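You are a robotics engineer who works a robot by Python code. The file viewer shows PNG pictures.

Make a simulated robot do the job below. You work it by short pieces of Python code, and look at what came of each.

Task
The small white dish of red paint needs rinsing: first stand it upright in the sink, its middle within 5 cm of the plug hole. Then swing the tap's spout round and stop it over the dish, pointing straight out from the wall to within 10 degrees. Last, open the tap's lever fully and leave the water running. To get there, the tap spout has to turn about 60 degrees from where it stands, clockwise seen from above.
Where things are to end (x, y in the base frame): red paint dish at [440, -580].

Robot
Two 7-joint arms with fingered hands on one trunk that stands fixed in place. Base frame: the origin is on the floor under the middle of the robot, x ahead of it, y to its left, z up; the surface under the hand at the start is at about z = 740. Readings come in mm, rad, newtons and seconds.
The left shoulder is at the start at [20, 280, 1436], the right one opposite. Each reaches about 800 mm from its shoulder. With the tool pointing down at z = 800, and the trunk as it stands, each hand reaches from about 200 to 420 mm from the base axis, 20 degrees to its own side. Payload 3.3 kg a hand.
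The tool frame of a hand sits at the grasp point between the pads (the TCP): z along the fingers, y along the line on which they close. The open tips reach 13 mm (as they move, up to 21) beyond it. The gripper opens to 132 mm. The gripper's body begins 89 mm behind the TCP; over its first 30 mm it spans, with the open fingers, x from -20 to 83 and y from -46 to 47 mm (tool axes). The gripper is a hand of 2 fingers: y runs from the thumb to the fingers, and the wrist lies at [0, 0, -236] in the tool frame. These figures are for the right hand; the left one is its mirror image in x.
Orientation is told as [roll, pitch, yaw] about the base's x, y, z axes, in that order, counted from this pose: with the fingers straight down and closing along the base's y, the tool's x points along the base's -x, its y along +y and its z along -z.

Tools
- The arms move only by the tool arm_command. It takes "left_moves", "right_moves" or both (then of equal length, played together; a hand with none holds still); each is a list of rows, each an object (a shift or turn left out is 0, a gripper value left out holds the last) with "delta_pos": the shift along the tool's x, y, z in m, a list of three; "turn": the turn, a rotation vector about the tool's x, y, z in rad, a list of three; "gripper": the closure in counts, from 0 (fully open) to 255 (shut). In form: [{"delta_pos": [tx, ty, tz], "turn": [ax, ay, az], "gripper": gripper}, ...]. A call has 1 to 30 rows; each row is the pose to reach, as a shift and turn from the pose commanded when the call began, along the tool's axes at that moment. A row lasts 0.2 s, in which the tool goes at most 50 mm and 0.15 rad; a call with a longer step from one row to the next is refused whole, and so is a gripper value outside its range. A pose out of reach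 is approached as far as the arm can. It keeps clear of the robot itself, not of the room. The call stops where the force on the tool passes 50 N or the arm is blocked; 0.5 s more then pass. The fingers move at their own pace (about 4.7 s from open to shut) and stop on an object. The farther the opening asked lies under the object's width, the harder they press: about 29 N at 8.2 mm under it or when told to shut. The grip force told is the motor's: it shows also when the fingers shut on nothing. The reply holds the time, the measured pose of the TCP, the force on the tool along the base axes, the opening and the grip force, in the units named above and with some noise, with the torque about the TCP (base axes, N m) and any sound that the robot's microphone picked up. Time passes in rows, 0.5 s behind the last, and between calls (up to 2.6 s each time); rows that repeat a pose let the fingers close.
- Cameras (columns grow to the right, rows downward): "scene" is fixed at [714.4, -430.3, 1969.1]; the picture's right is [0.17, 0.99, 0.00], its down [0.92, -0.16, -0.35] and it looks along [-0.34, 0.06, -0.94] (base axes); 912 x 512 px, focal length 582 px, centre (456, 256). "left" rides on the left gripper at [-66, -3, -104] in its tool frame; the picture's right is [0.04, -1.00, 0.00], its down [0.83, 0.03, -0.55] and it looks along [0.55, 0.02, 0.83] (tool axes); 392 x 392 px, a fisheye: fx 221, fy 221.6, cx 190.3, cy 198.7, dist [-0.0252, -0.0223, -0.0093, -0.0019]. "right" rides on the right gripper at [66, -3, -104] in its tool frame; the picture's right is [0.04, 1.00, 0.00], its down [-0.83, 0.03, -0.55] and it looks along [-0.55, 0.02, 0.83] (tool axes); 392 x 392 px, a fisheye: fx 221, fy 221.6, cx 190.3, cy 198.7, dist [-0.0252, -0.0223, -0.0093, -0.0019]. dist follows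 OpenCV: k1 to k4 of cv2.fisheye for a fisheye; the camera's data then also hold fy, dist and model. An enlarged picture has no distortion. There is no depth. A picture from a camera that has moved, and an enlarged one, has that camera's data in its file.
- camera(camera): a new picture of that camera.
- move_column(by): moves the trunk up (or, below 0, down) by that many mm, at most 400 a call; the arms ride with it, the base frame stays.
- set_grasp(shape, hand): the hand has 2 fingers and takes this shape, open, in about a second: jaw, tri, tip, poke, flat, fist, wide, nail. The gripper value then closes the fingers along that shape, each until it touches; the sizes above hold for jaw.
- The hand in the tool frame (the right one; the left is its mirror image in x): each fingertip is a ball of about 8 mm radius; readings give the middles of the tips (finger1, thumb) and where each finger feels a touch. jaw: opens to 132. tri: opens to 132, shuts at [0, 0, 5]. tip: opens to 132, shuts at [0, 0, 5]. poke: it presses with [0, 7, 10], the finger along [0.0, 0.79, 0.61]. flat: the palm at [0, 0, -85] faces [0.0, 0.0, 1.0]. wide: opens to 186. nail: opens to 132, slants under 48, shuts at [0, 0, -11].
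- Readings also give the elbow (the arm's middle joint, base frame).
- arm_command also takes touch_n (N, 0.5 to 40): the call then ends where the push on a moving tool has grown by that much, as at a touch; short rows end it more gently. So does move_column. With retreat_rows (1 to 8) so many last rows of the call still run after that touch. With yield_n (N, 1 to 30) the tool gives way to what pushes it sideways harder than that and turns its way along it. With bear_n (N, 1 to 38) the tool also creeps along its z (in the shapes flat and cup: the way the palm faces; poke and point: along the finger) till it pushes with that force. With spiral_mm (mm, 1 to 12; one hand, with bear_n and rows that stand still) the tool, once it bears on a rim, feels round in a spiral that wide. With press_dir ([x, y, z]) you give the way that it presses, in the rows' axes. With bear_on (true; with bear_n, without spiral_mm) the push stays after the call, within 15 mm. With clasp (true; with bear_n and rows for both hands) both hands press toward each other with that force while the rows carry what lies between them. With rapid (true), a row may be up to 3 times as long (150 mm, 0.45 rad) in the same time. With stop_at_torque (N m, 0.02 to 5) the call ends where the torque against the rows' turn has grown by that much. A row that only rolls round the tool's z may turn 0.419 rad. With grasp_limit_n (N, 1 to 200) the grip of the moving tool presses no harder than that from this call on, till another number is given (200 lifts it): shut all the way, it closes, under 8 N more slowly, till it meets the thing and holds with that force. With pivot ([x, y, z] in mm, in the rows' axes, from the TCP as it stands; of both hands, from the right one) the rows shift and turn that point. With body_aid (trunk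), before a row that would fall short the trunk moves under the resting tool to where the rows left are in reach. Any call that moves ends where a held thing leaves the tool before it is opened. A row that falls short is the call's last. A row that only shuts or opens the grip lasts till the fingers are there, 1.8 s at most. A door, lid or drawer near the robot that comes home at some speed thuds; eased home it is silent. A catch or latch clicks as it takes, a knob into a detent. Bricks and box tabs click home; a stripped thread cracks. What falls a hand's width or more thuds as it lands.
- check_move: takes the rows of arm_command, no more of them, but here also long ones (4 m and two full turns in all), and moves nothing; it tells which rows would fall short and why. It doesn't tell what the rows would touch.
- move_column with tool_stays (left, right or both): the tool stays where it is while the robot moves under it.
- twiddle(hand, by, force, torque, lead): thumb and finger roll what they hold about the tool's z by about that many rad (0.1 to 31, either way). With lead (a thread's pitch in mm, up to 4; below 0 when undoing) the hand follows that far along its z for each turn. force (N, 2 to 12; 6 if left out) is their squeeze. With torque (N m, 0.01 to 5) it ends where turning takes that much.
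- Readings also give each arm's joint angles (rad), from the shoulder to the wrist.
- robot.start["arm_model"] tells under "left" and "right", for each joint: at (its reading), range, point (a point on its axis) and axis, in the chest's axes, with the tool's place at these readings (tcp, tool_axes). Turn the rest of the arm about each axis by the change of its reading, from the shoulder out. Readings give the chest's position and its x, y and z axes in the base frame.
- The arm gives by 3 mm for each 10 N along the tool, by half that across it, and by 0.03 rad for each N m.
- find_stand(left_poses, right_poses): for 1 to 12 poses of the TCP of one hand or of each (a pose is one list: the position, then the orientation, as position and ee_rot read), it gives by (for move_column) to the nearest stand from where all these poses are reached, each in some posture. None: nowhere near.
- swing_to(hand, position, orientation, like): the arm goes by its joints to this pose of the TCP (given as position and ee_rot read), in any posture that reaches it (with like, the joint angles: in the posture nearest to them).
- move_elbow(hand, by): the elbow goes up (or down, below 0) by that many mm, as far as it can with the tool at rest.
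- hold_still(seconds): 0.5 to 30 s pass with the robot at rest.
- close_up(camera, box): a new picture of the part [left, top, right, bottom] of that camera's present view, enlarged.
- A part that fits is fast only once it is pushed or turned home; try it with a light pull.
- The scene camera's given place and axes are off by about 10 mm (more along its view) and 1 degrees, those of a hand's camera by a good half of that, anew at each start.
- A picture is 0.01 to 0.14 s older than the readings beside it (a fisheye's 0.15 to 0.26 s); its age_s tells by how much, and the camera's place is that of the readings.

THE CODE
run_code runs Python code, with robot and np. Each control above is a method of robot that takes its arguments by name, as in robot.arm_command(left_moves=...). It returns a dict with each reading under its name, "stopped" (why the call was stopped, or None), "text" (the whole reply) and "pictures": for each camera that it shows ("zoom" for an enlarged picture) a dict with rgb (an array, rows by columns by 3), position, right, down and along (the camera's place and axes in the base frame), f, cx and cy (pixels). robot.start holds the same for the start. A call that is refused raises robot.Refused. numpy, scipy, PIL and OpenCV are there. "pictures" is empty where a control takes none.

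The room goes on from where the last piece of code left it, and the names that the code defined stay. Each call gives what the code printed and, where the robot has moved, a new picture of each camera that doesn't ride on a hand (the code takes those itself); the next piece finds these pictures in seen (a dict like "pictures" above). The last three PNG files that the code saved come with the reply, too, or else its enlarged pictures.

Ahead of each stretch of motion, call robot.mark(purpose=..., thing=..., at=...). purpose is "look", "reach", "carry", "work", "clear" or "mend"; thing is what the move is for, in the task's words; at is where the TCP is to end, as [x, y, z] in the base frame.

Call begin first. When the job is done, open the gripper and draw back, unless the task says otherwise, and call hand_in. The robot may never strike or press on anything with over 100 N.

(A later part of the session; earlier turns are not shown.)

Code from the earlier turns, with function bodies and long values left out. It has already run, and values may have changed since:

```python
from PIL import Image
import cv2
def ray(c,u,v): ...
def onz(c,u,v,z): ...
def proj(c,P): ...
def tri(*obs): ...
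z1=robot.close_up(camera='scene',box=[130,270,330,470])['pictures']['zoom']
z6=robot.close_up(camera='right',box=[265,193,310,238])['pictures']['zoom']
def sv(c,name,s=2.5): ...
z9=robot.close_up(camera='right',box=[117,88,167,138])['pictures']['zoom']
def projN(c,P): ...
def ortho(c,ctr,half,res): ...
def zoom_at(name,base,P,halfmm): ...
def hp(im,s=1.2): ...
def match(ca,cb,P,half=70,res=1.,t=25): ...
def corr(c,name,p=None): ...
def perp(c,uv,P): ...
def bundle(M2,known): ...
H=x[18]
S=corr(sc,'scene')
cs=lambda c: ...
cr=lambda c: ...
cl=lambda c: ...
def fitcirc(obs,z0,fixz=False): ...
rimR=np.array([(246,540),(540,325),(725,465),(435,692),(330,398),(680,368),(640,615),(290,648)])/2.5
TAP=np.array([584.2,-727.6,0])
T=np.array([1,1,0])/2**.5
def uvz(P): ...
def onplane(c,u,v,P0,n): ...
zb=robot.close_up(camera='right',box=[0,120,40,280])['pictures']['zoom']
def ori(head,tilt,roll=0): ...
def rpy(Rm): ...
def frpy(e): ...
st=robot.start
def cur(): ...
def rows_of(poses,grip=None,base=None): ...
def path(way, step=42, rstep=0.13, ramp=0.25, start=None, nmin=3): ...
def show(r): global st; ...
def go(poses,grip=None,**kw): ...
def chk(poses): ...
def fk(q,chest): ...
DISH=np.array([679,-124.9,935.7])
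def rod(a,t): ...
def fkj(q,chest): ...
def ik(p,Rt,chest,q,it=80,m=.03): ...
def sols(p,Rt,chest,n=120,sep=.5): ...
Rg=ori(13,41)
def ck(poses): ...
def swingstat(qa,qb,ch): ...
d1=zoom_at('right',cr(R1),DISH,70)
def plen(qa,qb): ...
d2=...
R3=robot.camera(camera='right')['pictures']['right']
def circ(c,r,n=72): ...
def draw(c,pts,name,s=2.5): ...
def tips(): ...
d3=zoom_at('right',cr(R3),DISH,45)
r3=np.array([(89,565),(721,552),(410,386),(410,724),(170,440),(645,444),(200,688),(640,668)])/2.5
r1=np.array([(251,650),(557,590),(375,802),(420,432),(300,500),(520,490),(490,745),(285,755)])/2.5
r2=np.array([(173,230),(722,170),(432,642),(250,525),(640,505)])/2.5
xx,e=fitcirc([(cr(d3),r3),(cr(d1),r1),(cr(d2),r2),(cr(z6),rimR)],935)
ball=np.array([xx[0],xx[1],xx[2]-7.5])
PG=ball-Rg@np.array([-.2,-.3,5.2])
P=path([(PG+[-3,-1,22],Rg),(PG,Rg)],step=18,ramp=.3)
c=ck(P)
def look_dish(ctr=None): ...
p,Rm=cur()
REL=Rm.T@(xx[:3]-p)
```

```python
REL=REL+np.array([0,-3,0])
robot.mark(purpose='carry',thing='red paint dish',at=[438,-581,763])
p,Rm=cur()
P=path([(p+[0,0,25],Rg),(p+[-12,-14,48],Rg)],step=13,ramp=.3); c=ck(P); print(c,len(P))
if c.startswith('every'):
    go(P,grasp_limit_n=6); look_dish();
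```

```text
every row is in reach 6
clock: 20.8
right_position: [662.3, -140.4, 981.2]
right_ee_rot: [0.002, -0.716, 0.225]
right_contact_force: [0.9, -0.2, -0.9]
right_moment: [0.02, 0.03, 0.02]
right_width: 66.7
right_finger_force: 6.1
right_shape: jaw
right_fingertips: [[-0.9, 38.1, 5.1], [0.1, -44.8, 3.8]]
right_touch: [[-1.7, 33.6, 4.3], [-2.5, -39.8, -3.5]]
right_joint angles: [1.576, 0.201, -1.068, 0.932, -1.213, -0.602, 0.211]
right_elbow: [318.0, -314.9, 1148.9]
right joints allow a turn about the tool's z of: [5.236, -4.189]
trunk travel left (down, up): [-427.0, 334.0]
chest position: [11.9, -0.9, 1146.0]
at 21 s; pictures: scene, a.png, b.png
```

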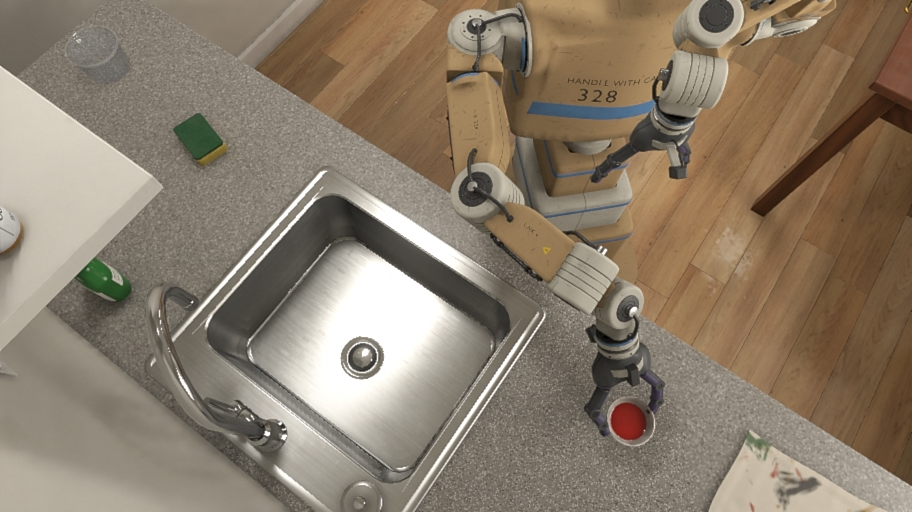

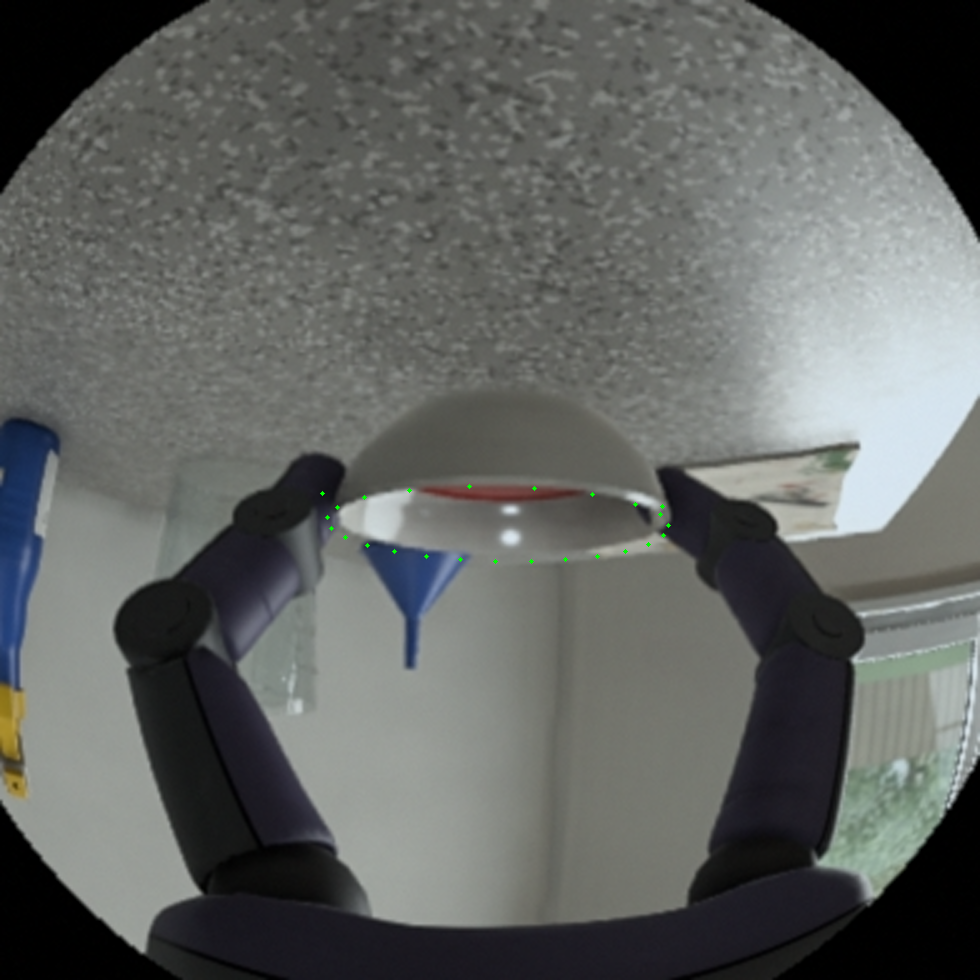

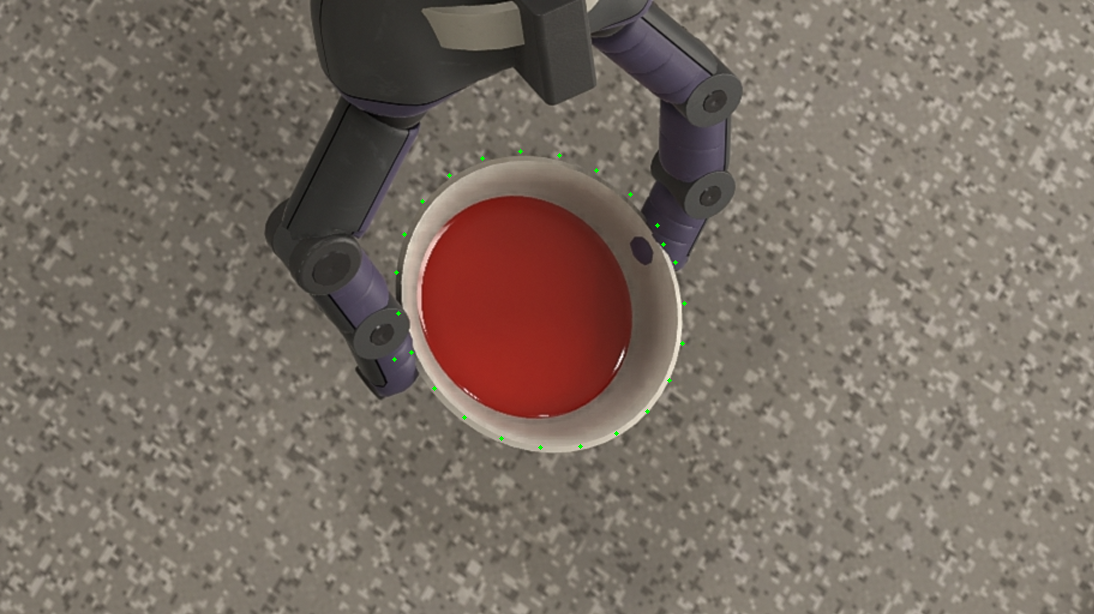

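```python
def chest():
    q=np.array(st['right_joint angles']); return np.array(st['right_position'])-fkj(q,np.zeros(3))[0][-1]
def dsink(P):
    u,v,z=uvz(P); ins=min(233-abs(u),421-v,v-45)
    return z-916 if ins<0 else (np.hypot(ins,z-916) if z>916 else min(ins,z-744))
def sim(poses,every=3):
    q=np.array(st['right_joint angles']); c=chest()
    for i,(p,Rm) in enumerate(poses):
        q,e=ik(np.array(p,float),Rm,c,q); pts=fkj(q,c)[0]
        if i%every==0 or i==len(poses)-1:
            cl_=min(dsink(pts[a]+(pts[b]-pts[a])*s) for a,b in((3,4),(4,5),(5,6)) for s in np.linspace(0,1,6))
            print(i,np.round(p),q.round(2),round(e,1),'elb',pts[3].round(),'J5',pts[4].round(),'clear',round(cl_))
DR=np.array([440.6,-583,744.])
for hd in(0,-10,-20):
    Rp=ori(hd,41); PP=DR+[0,0,24]-Rp@REL
    P=path([(np.array([545,-370,992.]),ori((13+hd)/2,41)),(PP+[5,10,215],Rp),(PP,Rp)],step=36)
    print(hd,len(P),PP); sim(P,4); print(ck(P[::2]+[P[-1]]))
```

```text
0 25 [ 437.337 -580.213  762.719]
0 [ 661. -143.  981.] [ 1.61  0.17 -1.06  0.82 -1.25 -0.56  0.18] 0.0 elb [ 316. -304. 1141.] J5 [ 485. -222. 1209.] clear 202
4 [ 631. -202.  984.] [ 1.55  0.38 -0.99  1.15 -1.41 -0.59  0.35] 0.0 elb [ 305. -367. 1125.] J5 [ 458. -275. 1215.] clear 205
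8 [ 570. -322.  987.] [ 1.6   0.82 -1.13  1.6  -1.44 -0.37  0.54] 0.2 elb [ 242. -476. 1134.] J5 [ 386. -370. 1224.] clear 214
12 [ 506. -445.  986.] [ 1.56  1.21 -1.07  1.77 -1.4  -0.22  0.41] 0.0 elb [ 151. -545. 1127.] J5 [ 312. -473. 1221.] clear 211
16 [ 454. -548.  926.] [ 1.34  1.55 -1.15  1.77 -1.06 -0.1   0.17] 0.0 elb [  58. -571. 1120.] J5 [ 254. -557. 1158.] clear 189
20 [ 439. -577.  807.] [ 1.08  1.58 -1.43  1.67 -0.51 -0.08  0.05] 0.0 elb [  50. -572. 1107.] J5 [ 238. -583. 1038.] clear 123
24 [ 437. -580.  763.] [ 0.99  1.52 -1.51  1.59 -0.34 -0.06  0.02] 0.0 elb [  63. -570. 1093.] J5 [ 236. -585.  994.] clear 103
every row is in reach
-10 25 [ 437.871 -579.689  762.719]
0 [ 661. -143.  981.] [ 1.61  0.17 -1.06  0.82 -1.25 -0.56  0.18] 0.0 elb [ 316. -304. 1141.] J5 [ 485. -221. 1209.] clear 202
4 [ 631. -202.  984.] [ 1.55  0.37 -0.99  1.15 -1.42 -0.61  0.37] 0.0 elb [ 306. -364. 1125.] J5 [ 458. -271. 1216.] clear 205
8 [ 570. -322.  987.] [ 1.65  0.8  -1.21  1.62 -1.44 -0.39  0.65] 0.0 elb [ 245. -471. 1144.] J5 [ 386. -355. 1226.] clear 213
12 [ 507. -445.  986.] [ 1.66  1.19 -1.21  1.81 -1.43 -0.29  0.61] 0.0 elb [ 158. -540. 1138.] J5 [ 315. -452. 1223.] clear 221
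16 [ 454. -547.  926.] [ 1.48  1.52 -1.28  1.85 -1.12 -0.26  0.4 ] 0.0 elb [  67. -570. 1120.] J5 [ 259. -535. 1160.] clear 181
20 [ 439. -576.  807.] [ 1.2   1.56 -1.54  1.76 -0.55 -0.28  0.23] 0.0 elb [  54. -572. 1105.] J5 [ 243. -561. 1039.] clear 109
24 [ 438. -580.  763.] [ 1.11  1.51 -1.63  1.68 -0.36 -0.27  0.2 ] 0.0 elb [  67. -569. 1093.] J5 [ 241. -564.  995.] clear 89
every row is in reach
-20 25 [ 438.487 -579.265  762.719]
0 [ 661. -143.  981.] [ 1.61  0.17 -1.06  0.82 -1.25 -0.56  0.18] 0.0 elb [ 316. -304. 1141.] J5 [ 485. -221. 1209.] clear 202
4 [ 631. -202.  984.] [ 1.55  0.36 -0.99  1.15 -1.43 -0.63  0.4 ] 0.0 elb [ 306. -361. 1126.] J5 [ 458. -267. 1216.] clear 205
8 [ 570. -322.  987.] [ 1.71  0.78 -1.31  1.63 -1.44 -0.4   0.77] 0.0 elb [ 248. -466. 1155.] J5 [ 387. -341. 1228.] clear 212
12 [ 507. -445.  986.] [ 1.81  1.14 -1.41  1.84 -1.43 -0.34  0.81] 0.0 elb [ 166. -534. 1155.] J5 [ 321. -429. 1226.] clear 218
16 [ 455. -547.  925.] [ 1.68  1.46 -1.47  1.89 -1.21 -0.39  0.65] 0.0 elb [  84. -567. 1124.] J5 [ 271. -510. 1164.] clear 175
20 [ 440. -576.  807.] [ 1.39  1.52 -1.71  1.81 -0.63 -0.46  0.45] 0.0 elb [  68. -570. 1104.] J5 [ 255. -539. 1042.] clear 99
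24 [ 438. -579.  763.] [ 1.29  1.47 -1.8   1.74 -0.42 -0.46  0.4 ] 0.0 elb [  79. -567. 1093.] J5 [ 253. -542.  997.] clear 77
every row is in reach
at 21 s; pictures: scene
```

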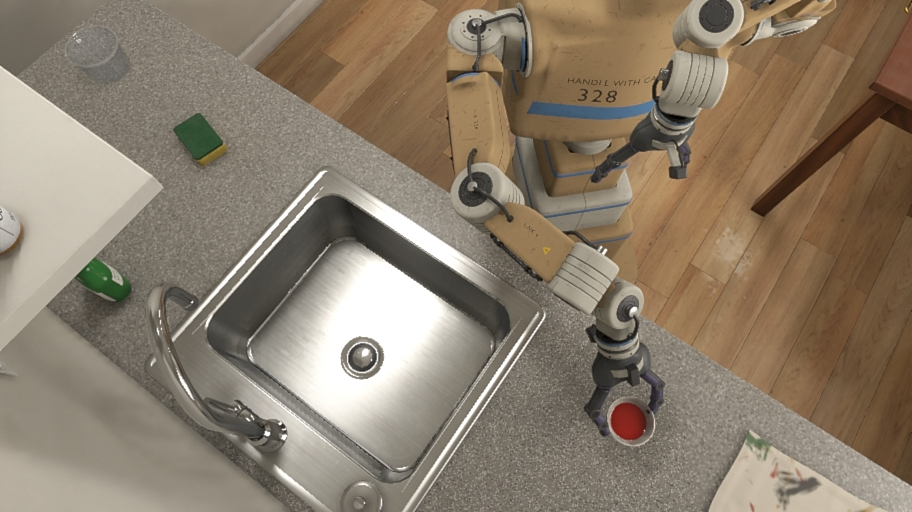

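```python
Rp=ori(-8,41); PP=DR+[0,0,24]-Rp@REL
P=path([(np.array([590,-360,978.]),ori(4,41)),(PP+[12,14,165],Rp),(PP+[0,0,45],Rp)],step=33)
sim(P,3); c=ck(P+[(PP-[0,0,10],Rp)]); print(len(P),c)
if c.startswith('every'):
    go(P); R5,zz=look_dish()
    pts=fkj(np.array(st['right_joint angles']),chest())[0]; print([round(dsink(p)) for p in pts[3:7]])
```

```text
0 [ 661. -143.  981.] [ 1.61  0.16 -1.06  0.82 -1.24 -0.56  0.18] 0.0 elb [ 316. -304. 1141.] J5 [ 485. -222. 1209.] clear 202
3 [ 649. -181.  980.] [ 1.57  0.29 -1.03  1.   -1.32 -0.58  0.26] 0.0 elb [ 311. -341. 1131.] J5 [ 473. -255. 1210.] clear 201
6 [ 619. -261.  977.] [ 1.52  0.53 -0.98  1.28 -1.44 -0.57  0.39] 0.1 elb [ 289. -408. 1117.] J5 [ 442. -321. 1210.] clear 198
9 [ 582. -349.  971.] [ 1.5   0.82 -1.03  1.52 -1.43 -0.46  0.47] 0.0 elb [ 243. -476. 1115.] J5 [ 398. -389. 1206.] clear 199
12 [ 539. -433.  959.] [ 1.41  1.08 -0.97  1.67 -1.4  -0.39  0.44] 0.0 elb [ 184. -526. 1107.] J5 [ 349. -456. 1195.] clear 191
15 [ 488. -510.  934.] [ 1.26  1.36 -0.95  1.78 -1.24 -0.3   0.38] 0.0 elb [ 109. -561. 1106.] J5 [ 293. -514. 1168.] clear 189
18 [ 450. -564.  870.] [ 1.02  1.57 -1.08  1.8  -0.84 -0.24  0.27] 0.0 elb [  54. -572. 1114.] J5 [ 253. -554. 1104.] clear 147
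21 [ 439. -578.  818.] [ 0.9   1.58 -1.2   1.75 -0.58 -0.23  0.2 ] 0.0 elb [  50. -572. 1109.] J5 [ 241. -567. 1051.] clear 119
23 [ 438. -580.  808.] [ 0.88  1.58 -1.22  1.74 -0.53 -0.23  0.19] 0.0 elb [  51. -572. 1107.] J5 [ 239. -568. 1040.] clear 113
24 every row is in reach
clock: 26.6
right_position: [440.0, -580.1, 809.9]
right_ee_rot: [-0.009, -0.716, -0.138]
right_contact_force: [0.9, -0.9, -1.2]
right_moment: [-0.03, -0.03, -0.02]
right_width: 66.6
right_finger_force: 6.4
right_shape: jaw
right_fingertips: [[-0.9, 38.1, 5.1], [0.1, -44.8, 3.8]]
right_touch: [[-2.1, 35.2, 4.0], [-2.1, -40.4, -3.7]]
right_joint angles: [0.979, 1.552, -1.393, 1.719, -0.414, -0.255, 0.166]
right_elbow: [60.3, -571.3, 1133.0]
right joints allow a turn about the tool's z of: [2.793, -3.142]
trunk travel left (down, up): [-427.0, 334.0]
chest position: [11.9, -3.4, 1148.2]
[196, 130, 106, 117]
at 27 s; pictures: scene, a.png, b.png
```

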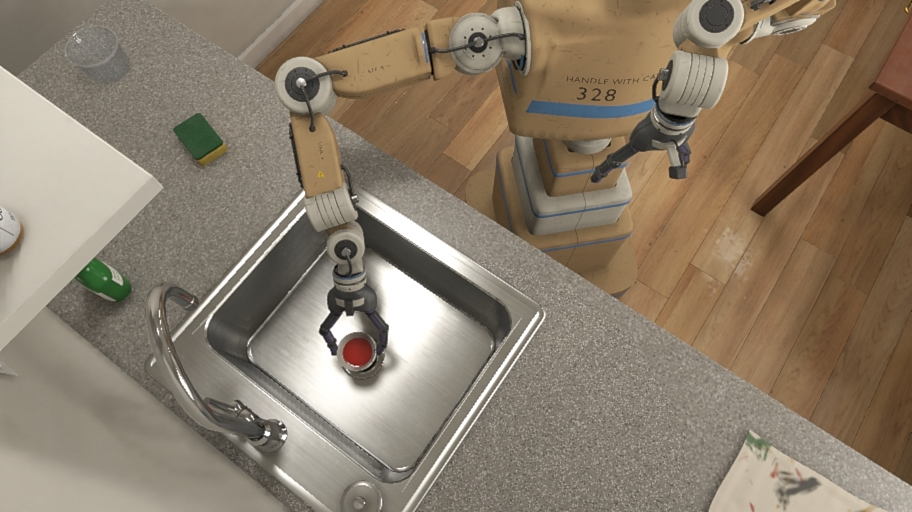

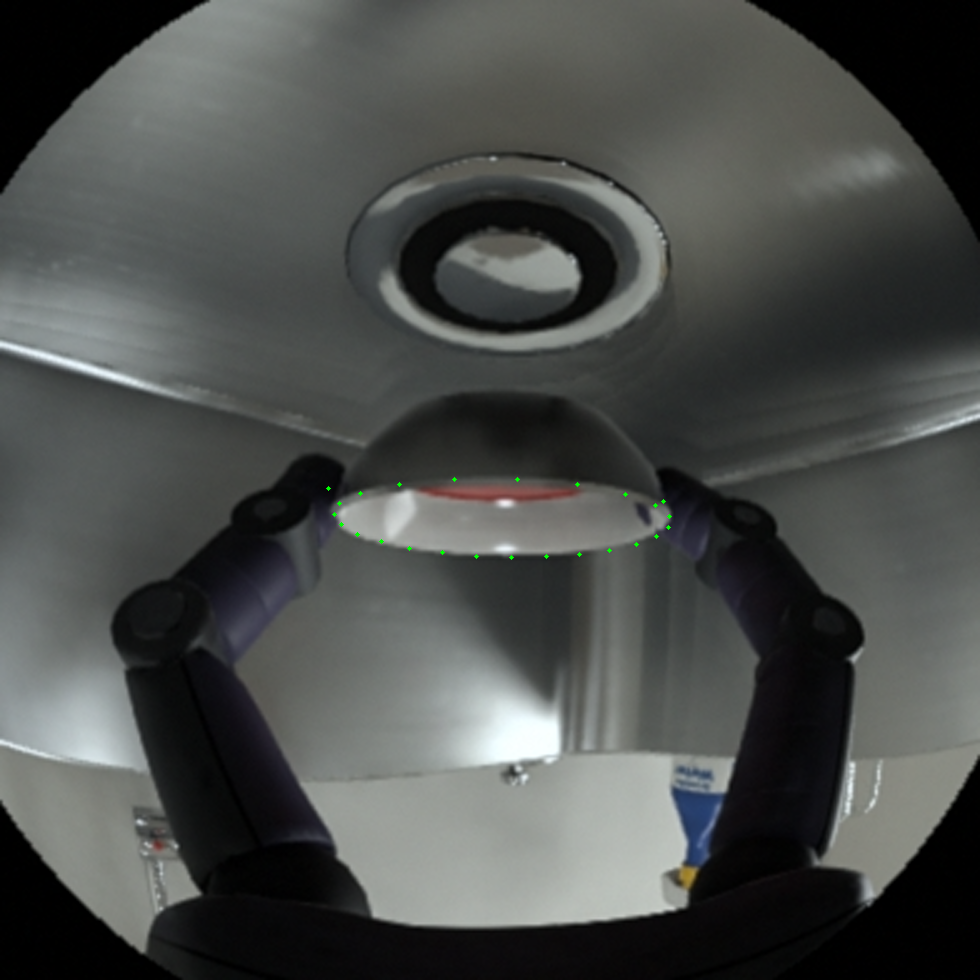

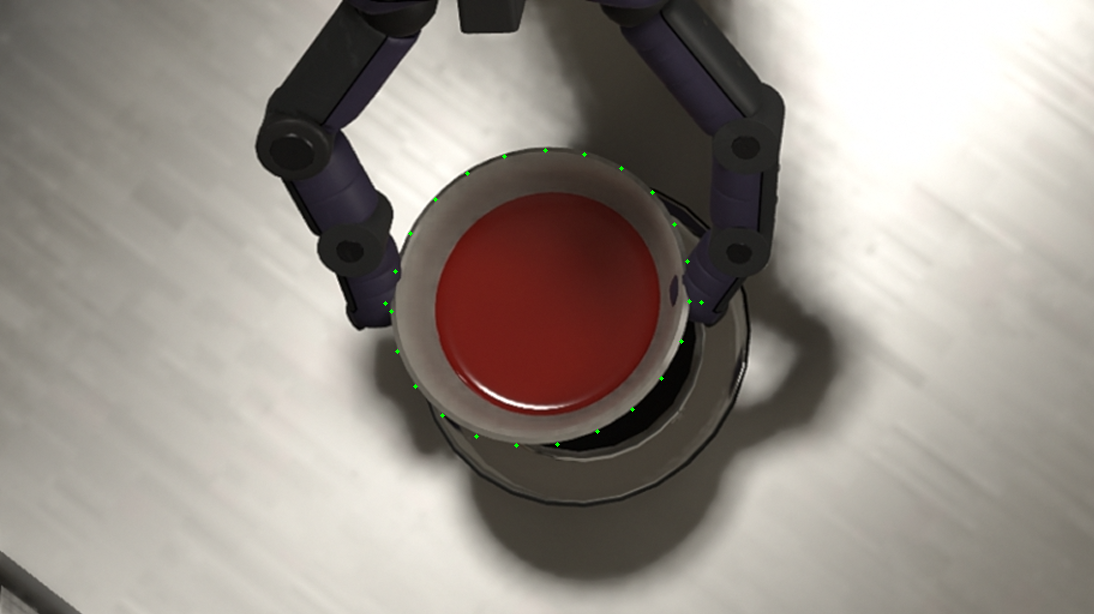

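```python
f5=np.array([(346,258),(505,152),(672,252),(515,354),(395,185),(620,180)])/2.5
f9=np.array([(232,400),(400,222),(616,450),(447,628),(290,268),(560,578)])/2
fs=[(738,225),(795,168),(852,223),(795,280)]
dd,e=fitcirc([(cr(R5),f5),(cr(z9),f9),(cs(z1),fs)],744); print(dd,e)
PP=np.array([dd[0],dd[1],dd[2]+24])-Rp@REL; print(PP)
if np.linalg.norm(dd[:3]-DR)<8:
    P=[(PP+[0,0,h],Rp) for h in(42,37,32,27,22,17,12,8,5,3,1.5,0,-1.5,-3,-4.5,-6,-7.5,-9)]
    go(P,touch_n=3); R6,zz=look_dish()
```

```text
[ 439.706 -582.499  743.41    45.617] 1.054017165691583
[ 436.863 -579.285  762.129]
clock: 30.9
right_position: [435.8, -579.7, 753.5]
right_ee_rot: [0.003, -0.717, -0.134]
right_contact_force: [-0.9, 0.7, 2.0]
right_moment: [-0.03, -0.01, -0.03]
right_width: 59.2
right_finger_force: 5.7
right_shape: jaw
right_fingertips: [[-0.9, 33.6, 5.3], [0.1, -41.8, 5.1]]
right_touch: [[-1.6, 29.0, 3.5], [-0.4, -37.8, 3.9]]
right_joint angles: [0.86, 1.459, -1.464, 1.6, -0.216, -0.229, 0.119]
right_elbow: [73.0, -564.1, 1105.6]
right joints allow a turn about the tool's z of: [2.793, -3.142]
trunk travel left (down, up): [-430.0, 331.0]
chest position: [11.7, -3.2, 1148.2]
stopped in row 18 (right hand): the force on the tool changed by as much as was asked; the commanded pose now lies on the row's line, as far along as the tool got
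at 31 s; pictures: scene, a.png, b.png
```

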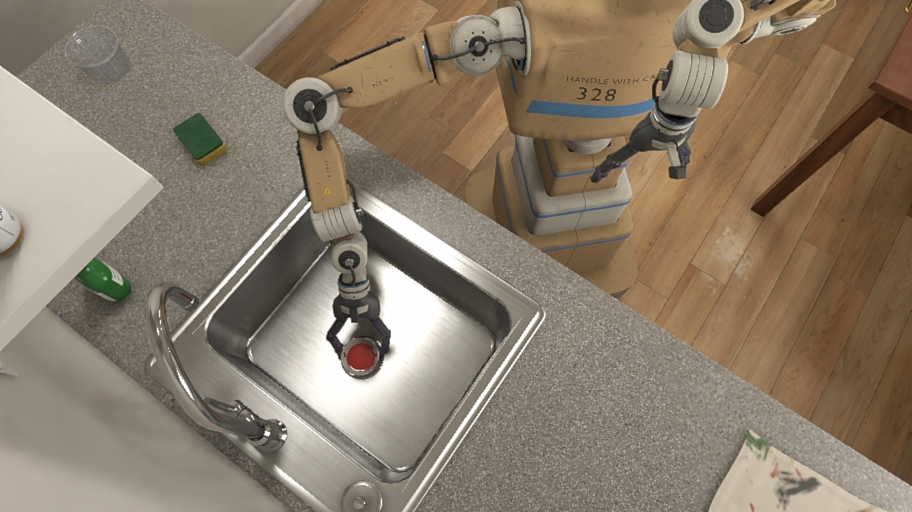

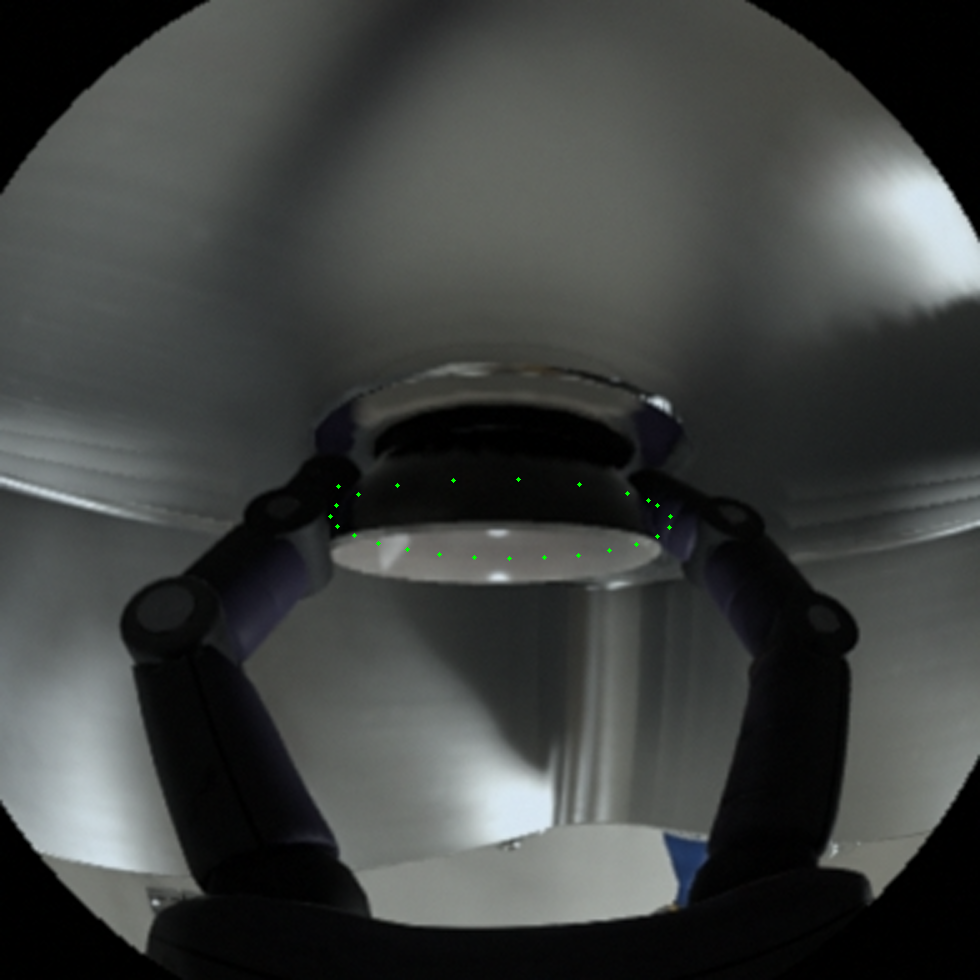

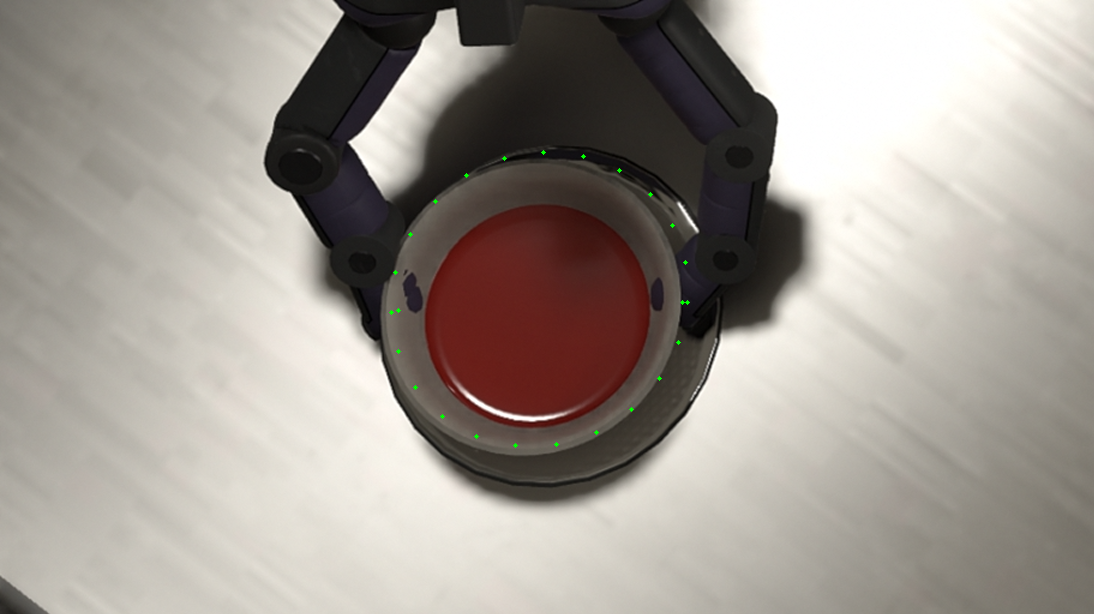

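```python
def spout(a,z=1142,r=188.3): a=np.radians(a); return TAP+np.array([r*np.cos(a),r*np.sin(a),z])
print('tube dia',np.linalg.norm(onplane(cr(zb),392/2.5,183/2.5,spout(194.2,1125),ray(cr(zb),430/2.5,215/2.5)[1])-onplane(cr(zb),415/2.5,262/2.5,spout(194.2,1125),ray(cr(zb),430/2.5,215/2.5)[1])))
print('bottle',onz(S,118,288,H),'glass',onz(S,108,62,H))
for h0,tl in((0,80),(0,70),(-8,65),(-12,60)):
    R_s=ori(h0,tl); G=spout(194.2)-R_s[:,2]*3; preS=G-R_s[:,2]*62
    p,Rm=cur()
    P=path([(p+[-8,0,110],Rp),(np.array([345,-640,1090.]),ori(h0-3,tl-8)),(preS,R_s)],step=46,ramp=.2)
    arc=[(spout(194.2-d)-ori(h0-d,tl)[:,2]*3,ori(h0-d,tl)) for d in np.linspace(0,59.2,7)]
    print(h0,tl,len(P)); sim(P+arc,3); print(ck(P+arc))
```

```text
tube dia 25.9445691156532
bottle [ 271.359 -995.235  912.23 ] glass [ -261.204 -1035.953   912.23 ]
0 80 14
0 [ 435. -580.  761.] [ 0.91  1.46 -1.43  1.6  -0.34 -0.22  0.13] 0.0 elb [  62. -568. 1093.] J5 [ 236. -569.  993.] clear 90
3 [ 419. -587.  865.] [ 1.04  1.69 -1.31  1.82 -0.54 -0.19  0.19] 0.0 elb [  12. -573. 1135.] J5 [ 205. -574. 1083.] clear 130
6 [ 383. -613.  987.] [ 1.15  2.   -1.27  1.96 -0.43  0.    0.16] 0.0 elb [ -73. -556. 1173.] J5 [ 123. -590. 1150.] clear 183
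9 [ 350. -681. 1092.] [ 1.26  2.13 -1.26  1.72 -0.29  0.38  0.06] 0.0 elb [-110. -542. 1174.] J5 [  63. -642. 1183.] clear 232
12 [ 338. -767. 1150.] [ 1.16  1.97 -1.11  1.15 -0.28  0.79 -0.02] 0.1 elb [ -64. -559. 1173.] J5 [  57. -716. 1203.] clear 257
15 [ 394. -741. 1143.] [ 1.25  1.95 -1.14  1.48 -0.29  0.3   0.06] 0.0 elb [ -63. -561. 1163.] J5 [ 102. -670. 1194.] clear 247
18 [ 412. -645. 1143.] [ 1.18  1.69 -0.73  2.13 -1.11 -0.92  0.76] 0.2 elb [   6. -572. 1152.] J5 [ 178. -506. 1229.] clear 236
20 [ 450. -592. 1143.] [ 2.55  0.83 -2.54  1.78 -1.44 -0.79  1.71] 49.0 elb [ 149. -484. 1286.] J5 [ 326. -397. 1256.] clear 283
right hand would fall short: row 21 (row 21: joint 2, 5 at its end (1 is at the shoulder); short by 13.0 mm and 0.07 rad; another posture of the arm reaches the last pose; with body_aid the robot looks for a place from which the r
0 70 14
0 [ 435. -580.  761.] [ 0.91  1.46 -1.43  1.6  -0.34 -0.22  0.13] 0.0 elb [  62. -568. 1093.] J5 [ 236. -569.  993.] clear 90
3 [ 419. -588.  867.] [ 1.06  1.68 -1.29  1.81 -0.6  -0.18  0.2 ] 0.0 elb [  14. -573. 1134.] J5 [ 209. -574. 1089.] clear 134
6 [ 382. -614.  990.] [ 1.19  1.95 -1.15  1.91 -0.67  0.03  0.18] 0.0 elb [ -60. -561. 1168.] J5 [ 138. -590. 1176.] clear 200
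9 [ 350. -682. 1097.] [ 1.21  2.04 -0.99  1.62 -0.69  0.4  -0.  ] 0.1 elb [ -86. -551. 1180.] J5 [  83. -644. 1234.] clear 263
12 [ 341. -767. 1160.] [ 0.73  1.94 -0.6   0.97 -0.68  0.84 -0.21] 0.2 elb [ -30. -558. 1209.] J5 [  79. -715. 1269.] clear 293
15 [ 394. -741. 1143.] [ 1.08  1.87 -0.76  1.35 -0.71  0.31 -0.05] 0.1 elb [ -37. -565. 1175.] J5 [ 116. -671. 1248.] clear 259
18 [ 412. -645. 1143.] [ 0.32  1.85  0.1   2.02 -1.22 -0.64  0.97] 0.1 elb [  13. -560. 1215.] J5 [ 193. -496. 1276.] clear 298
20 [ 450. -592. 1143.] [-0.47  2.54  0.43  1.85 -1.44 -0.45  1.91] 0.4 elb [ 147. -437. 1334.] J5 [ 319. -354. 1273.] clear 296
every row is in reach
-8 65 14
0 [ 435. -580.  761.] [ 0.91  1.46 -1.43  1.6  -0.34 -0.22  0.13] 0.0 elb [  62. -568. 1093.] J5 [ 236. -569.  993.] clear 90
3 [ 419. -587.  866.] [ 1.07  1.66 -1.28  1.81 -0.63 -0.21  0.22] 0.0 elb [  17. -573. 1133.] J5 [ 213. -572. 1091.] clear 134
6 [ 382. -613.  989.] [ 1.21  1.9  -1.08  1.93 -0.83 -0.07  0.27] 0.0 elb [ -47. -565. 1163.] J5 [ 150. -578. 1188.] clear 208
9 [ 351. -678. 1098.] [ 1.24  1.99 -0.85  1.69 -0.94  0.2   0.09] 0.1 elb [ -74. -556. 1175.] J5 [  96. -621. 1257.] clear 259
12 [ 343. -759. 1165.] [ 0.82  1.93 -0.42  1.1  -0.98  0.5  -0.22] 0.1 elb [ -35. -558. 1206.] J5 [  84. -688. 1300.] clear 290
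15 [ 394. -741. 1143.] [ 1.05  1.81 -0.56  1.39 -0.96  0.06  0.01] 0.0 elb [ -22. -567. 1174.] J5 [ 130. -652. 1273.] clear 258
18 [ 412. -645. 1143.] [-0.03  2.08  0.3   1.93 -1.3  -0.52  1.27] 0.0 elb [  45. -530. 1275.] J5 [ 232. -464. 1300.] clear 313
20 [ 450. -592. 1143.] [-0.5   2.54  0.45  1.69 -1.44 -0.32  1.82] 22.2 elb [ 153. -436. 1330.] J5 [ 337. -367. 1292.] clear 315
right hand would fall short: row 21 (row 21: joint 2, 5 at its end (1 is at the shoulder); short by 8.0 mm and 0.035 rad; another posture of the arm reaches the last pose; with body_aid the robot looks for a place from which the r
-12 60 14
0 [ 435. -580.  761.] [ 0.91  1.46 -1.43  1.6  -0.34 -0.22  0.13] 0.0 elb [  62. -568. 1093.] J5 [ 236. -569.  993.] clear 90
3 [ 419. -587.  866.] [ 1.08  1.66 -1.28  1.81 -0.66 -0.21  0.23] 0.0 elb [  19. -573. 1132.] J5 [ 215. -570. 1094.] clear 135
6 [ 382. -614.  990.] [ 1.24  1.84 -1.02  1.92 -0.98 -0.1   0.32] 0.0 elb [ -33. -568. 1157.] J5 [ 162. -573. 1200.] clear 215
9 [ 353. -677. 1100.] [ 1.25  1.87 -0.68  1.64 -1.21  0.07  0.11] 0.2 elb [ -45. -564. 1168.] J5 [ 112. -615. 1280.] clear 252
12 [ 347. -756. 1170.] [ 0.58  1.87 -0.01  1.02 -1.23  0.3  -0.28] 0.1 elb [ -10. -559. 1213.] J5 [  97. -681. 1329.] clear 297
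15 [ 394. -741. 1144.] [ 0.73  1.67  0.01  1.29 -1.26 -0.15 -0.05] 0.1 elb [  15. -571. 1167.] J5 [ 144. -652. 1296.] clear 251
18 [ 412. -645. 1144.] [-0.13  2.18  0.36  1.83 -1.34 -0.38  1.34] 0.1 elb [  62. -513. 1297.] J5 [ 252. -454. 1317.] clear 329
20 [ 450. -592. 1144.] [-0.51  2.54  0.47  1.59 -1.44 -0.22  1.77] 31.4 elb [ 155. -436. 1329.] J5 [ 345. -377. 1306.] clear 328
right hand would fall short: row 21 (row 21: joint 2, 5 at its end (1 is at the shoulder); short by 12.0 mm and 0.07 rad; another posture of the arm reaches the last pose; with body_aid the robot looks for a place from which the r
at 31 s; pictures: scene
```

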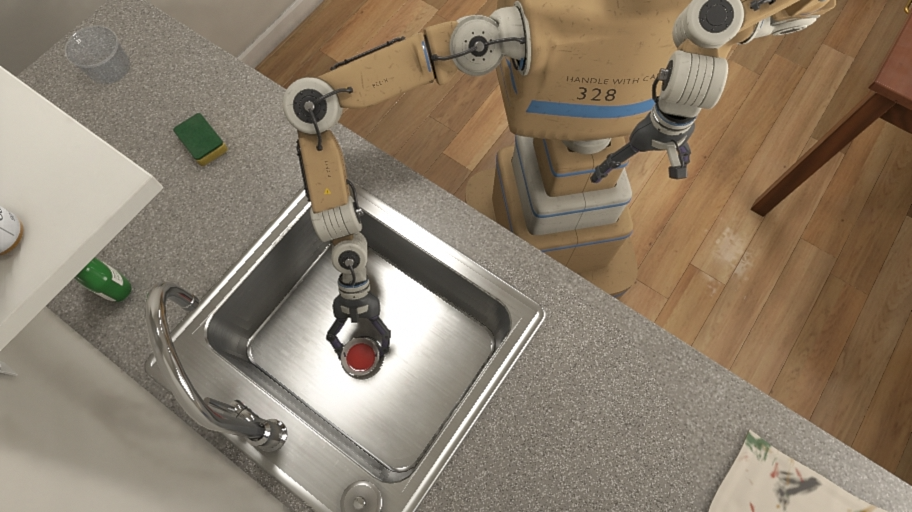

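```python
TL=80
R_s=ori(-15,TL); G0=spout(194.2)-R_s@np.array([0,-30,-17.]); preS=spout(194.2)-R_s@np.array([0,-22,85.])
p,Rm=cur()
P=path([(p+[-6,0,120],Rp),(np.array([335,-660,1100.]),ori(-13,TL-6)),(preS,R_s),(G0,R_s)],step=45,ramp=.2,start=(p+[0,0,3],Rm))
arc=[(spout(194.2-59.2*s)-ori(-15-15*s,TL)@np.array([0,-48,-17.]),ori(-15-15*s,TL)) for s in np.linspace(0,1,7)]
sim(P+arc,2); c=ck(P+arc); print(len(P),c)
tube=np.array([spout(194.2,z) for z in np.linspace(1115,1190,12)])
def tipclear(P,obj,tps=([0,-61.5,5.8],[0,61,4.7],[0,-70,-14])):
    out=[]
    for (a,Ra),(b,Rb) in zip(P[:-1],P[1:]):
        out.append(min(np.linalg.norm(obj-((a+Ra@np.array(t))*(1-s)+(b+Rb@np.array(t))*s),axis=1).min() for t in tps for s in np.linspace(0,1,6)))
    return np.round(out)
tc=tipclear(P,tube); print(tc)
if c.startswith('every') and tc.min()>29:
    robot.mark(purpose='clear',thing='red paint dish',at=(p+[0,0,3]).round().tolist())
    go([(p+[0,0,min(3,.5*i)],Rm) for i in range(1,8)],grip=48,grasp_limit_n=25)
    look_dish(np.array([440,-582.5,767]));
```

```text
0 [ 435. -580.  764.] [ 0.91  1.47 -1.43  1.61 -0.35 -0.22  0.14] 0.0 elb [  62. -568. 1094.] J5 [ 236. -569.  996.] clear 91
2 [ 429. -583.  823.] [ 1.    1.58 -1.35  1.74 -0.5  -0.23  0.18] 0.0 elb [  37. -573. 1118.] J5 [ 225. -570. 1051.] clear 114
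4 [ 410. -597.  909.] [ 1.09  1.78 -1.26  1.9  -0.58 -0.19  0.23] 0.0 elb [ -12. -571. 1149.] J5 [ 185. -574. 1115.] clear 149
6 [ 381. -621.  990.] [ 1.17  2.   -1.25  2.   -0.48 -0.12  0.23] 0.0 elb [ -72. -557. 1172.] J5 [ 125. -580. 1154.] clear 186
8 [ 350. -653. 1067.] [ 1.26  2.18 -1.27  2.01 -0.35 -0.01  0.19] 0.0 elb [-122. -535. 1177.] J5 [  70. -591. 1177.] clear 218
10 [ 331. -704. 1135.] [ 1.32  2.22 -1.22  1.84 -0.3   0.14  0.16] 0.0 elb [-133. -530. 1173.] J5 [  43. -621. 1198.] clear 257
12 [ 397. -743. 1143.] [ 1.24  1.96 -1.13  1.56 -0.3   0.14  0.1 ] 0.0 elb [ -65. -560. 1166.] J5 [ 108. -656. 1196.] clear 250
14 [ 426. -749. 1139.] [ 1.2   1.86 -1.08  1.47 -0.32  0.12  0.07] 0.2 elb [ -37. -567. 1159.] J5 [ 136. -662. 1192.] clear 243
16 [ 427. -701. 1139.] [ 1.23  1.92 -1.09  1.74 -0.33 -0.12  0.17] 0.1 elb [ -53. -563. 1164.] J5 [ 136. -618. 1194.] clear 248
18 [ 436. -640. 1139.] [ 1.22  1.87 -1.    2.02 -0.48 -0.49  0.32] 0.1 elb [ -42. -566. 1162.] J5 [ 154. -557. 1201.] clear 246
20 [ 467. -584. 1139.] [ 1.22  1.59 -0.79  2.11 -0.93 -0.85  0.57] 0.2 elb [  35. -572. 1139.] J5 [ 203. -497. 1216.] clear 223
21 [ 490. -561. 1139.] [ 1.27  1.37 -0.73  2.07 -1.22 -1.01  0.71] 0.1 elb [  94. -562. 1123.] J5 [ 239. -469. 1225.] clear 207
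15 every row is in reach
[342. 307. 266. 225. 187. 153. 124.  98.  84.  80.  53.  34.  33.  36.]
clock: 33.5
right_position: [436.6, -580.9, 756.9]
right_ee_rot: [0.005, -0.717, -0.136]
right_contact_force: [0.2, 0.4, -0.5]
right_moment: [0.0, 0.0, 0.02]
right_width: 106.7
right_finger_force: 0.1
right_shape: jaw
right_fingertips: [[0.3, 61.3, 5.3], [-0.3, -63.0, 5.0]]
right_joint angles: [0.866, 1.466, -1.459, 1.604, -0.227, -0.223, 0.12]
right_elbow: [73.9, -563.7, 1110.3]
right joints allow a turn about the tool's z of: [2.793, -3.142]
trunk travel left (down, up): [-430.0, 331.0]
chest position: [11.9, -3.3, 1148.2]
at 34 s; pictures: scene, a.png, b.png
```

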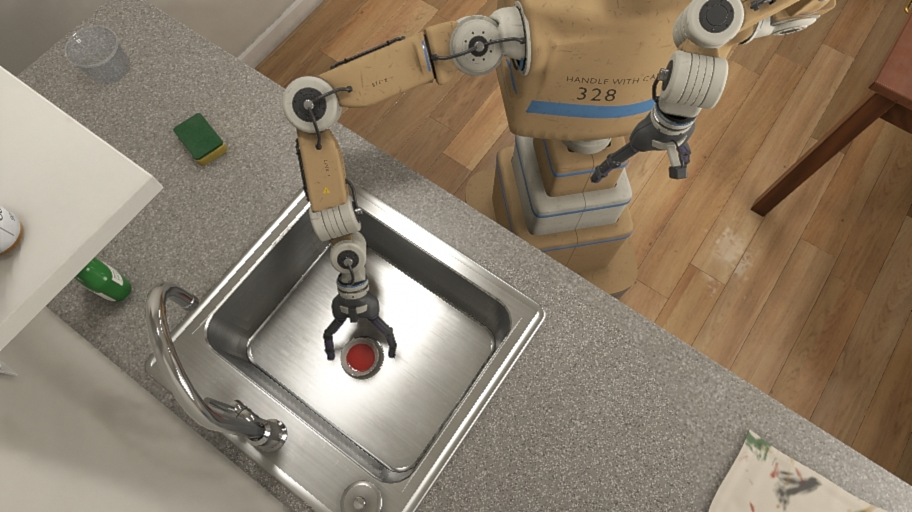

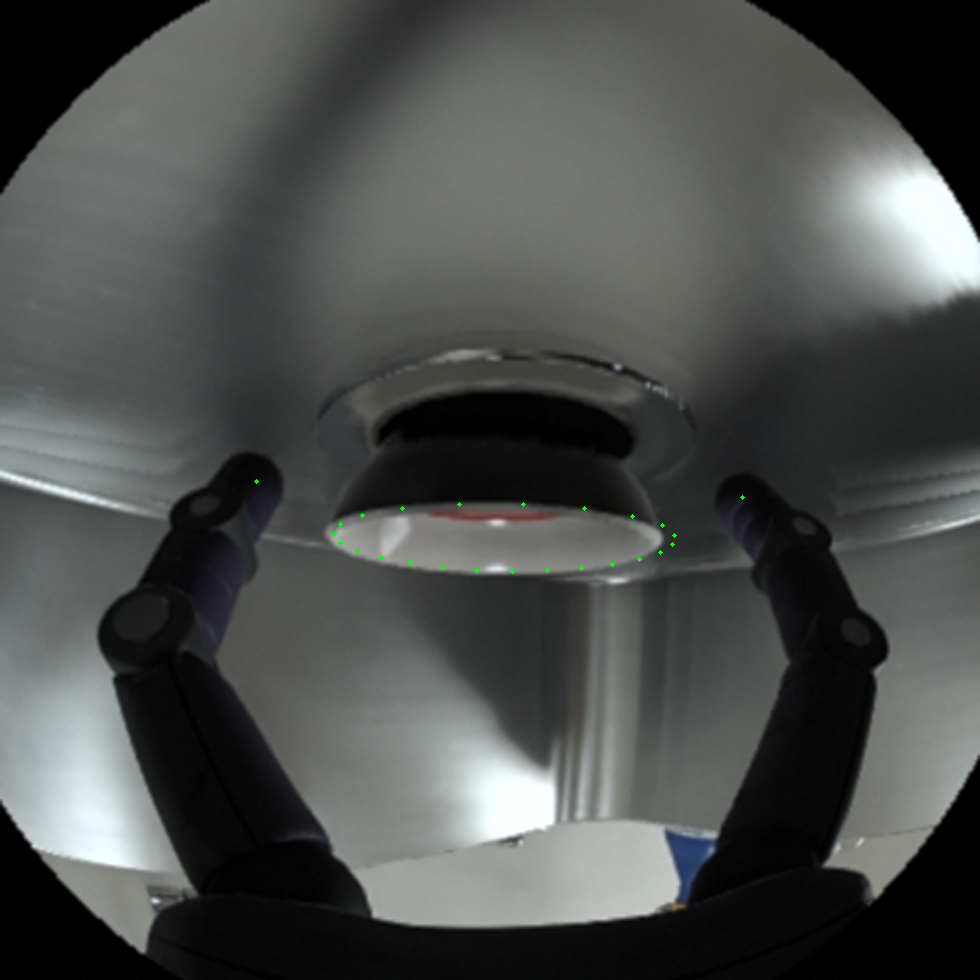

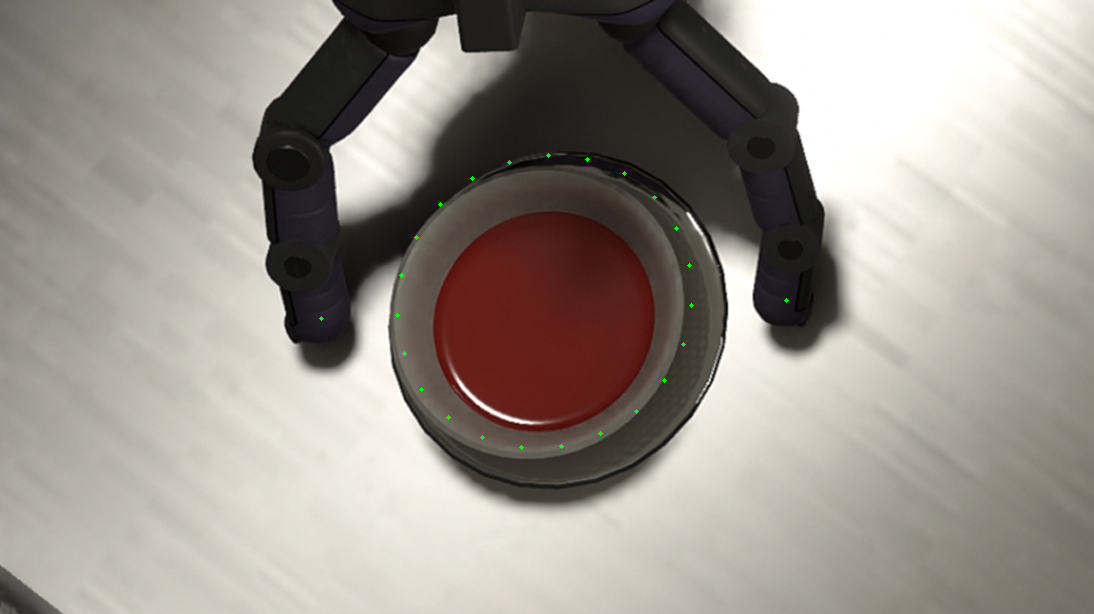

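```python
G0=spout(194.2)-R_s@np.array([0,-26,-17.]); preS=spout(194.2)-R_s@np.array([0,-12,90.])
p,Rm=cur()
P=path([(p+[-4,0,130],Rp),(np.array([335,-670,1105.]),ori(-13,TL-6)),(preS,R_s),(G0,R_s)],step=38,ramp=.22)
tc=tipclear(P,tube); c=ck(P); print(len(P),tc,c)
if c.startswith('every') and tc.min()>33:
    robot.mark(purpose='reach',thing="tap's spout",at=G0.round().tolist())
    go(P)
    R7=robot.camera(camera='right')['pictures']['right']; draw(cr(R7),list(tube)+tips(),'a.png')
    LV=TAP-58*T+[0,0,1000]
    uv=projN(cr(R7),LV); t7=robot.close_up(camera='right',box=[int(max(0,uv[0]-70)),int(max(0,uv[1]-70)),int(uv[0]+70),int(uv[1]+70)])['pictures']['zoom']; sv(t7,'b.png')
```

```text
19 [353. 332. 303. 269. 235. 202. 171. 143. 120.  98.  84.  81.  81.  60.
  42.  38.  38.  41.] every row is in reach
clock: 37.7
right_position: [426.2, -753.3, 1139.4]
right_ee_rot: [0.003, -1.393, -0.259]
right_contact_force: [0.3, -0.8, -0.7]
right_moment: [0.0, 0.02, -0.01]
right_width: 106.7
right_finger_force: 0.0
right_shape: jaw
right_fingertips: [[0.3, 61.3, 5.3], [-0.3, -63.0, 5.0]]
right_joint angles: [1.185, 1.93, -1.168, 1.515, -0.166, 0.152, 0.12]
right_elbow: [-38.6, -562.8, 1191.6]
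right joints allow a turn about the tool's z of: [3.142, -4.189]
trunk travel left (down, up): [-430.0, 331.0]
chest position: [11.5, -4.2, 1147.3]
at 38 s; pictures: scene, a.png, b.png
```

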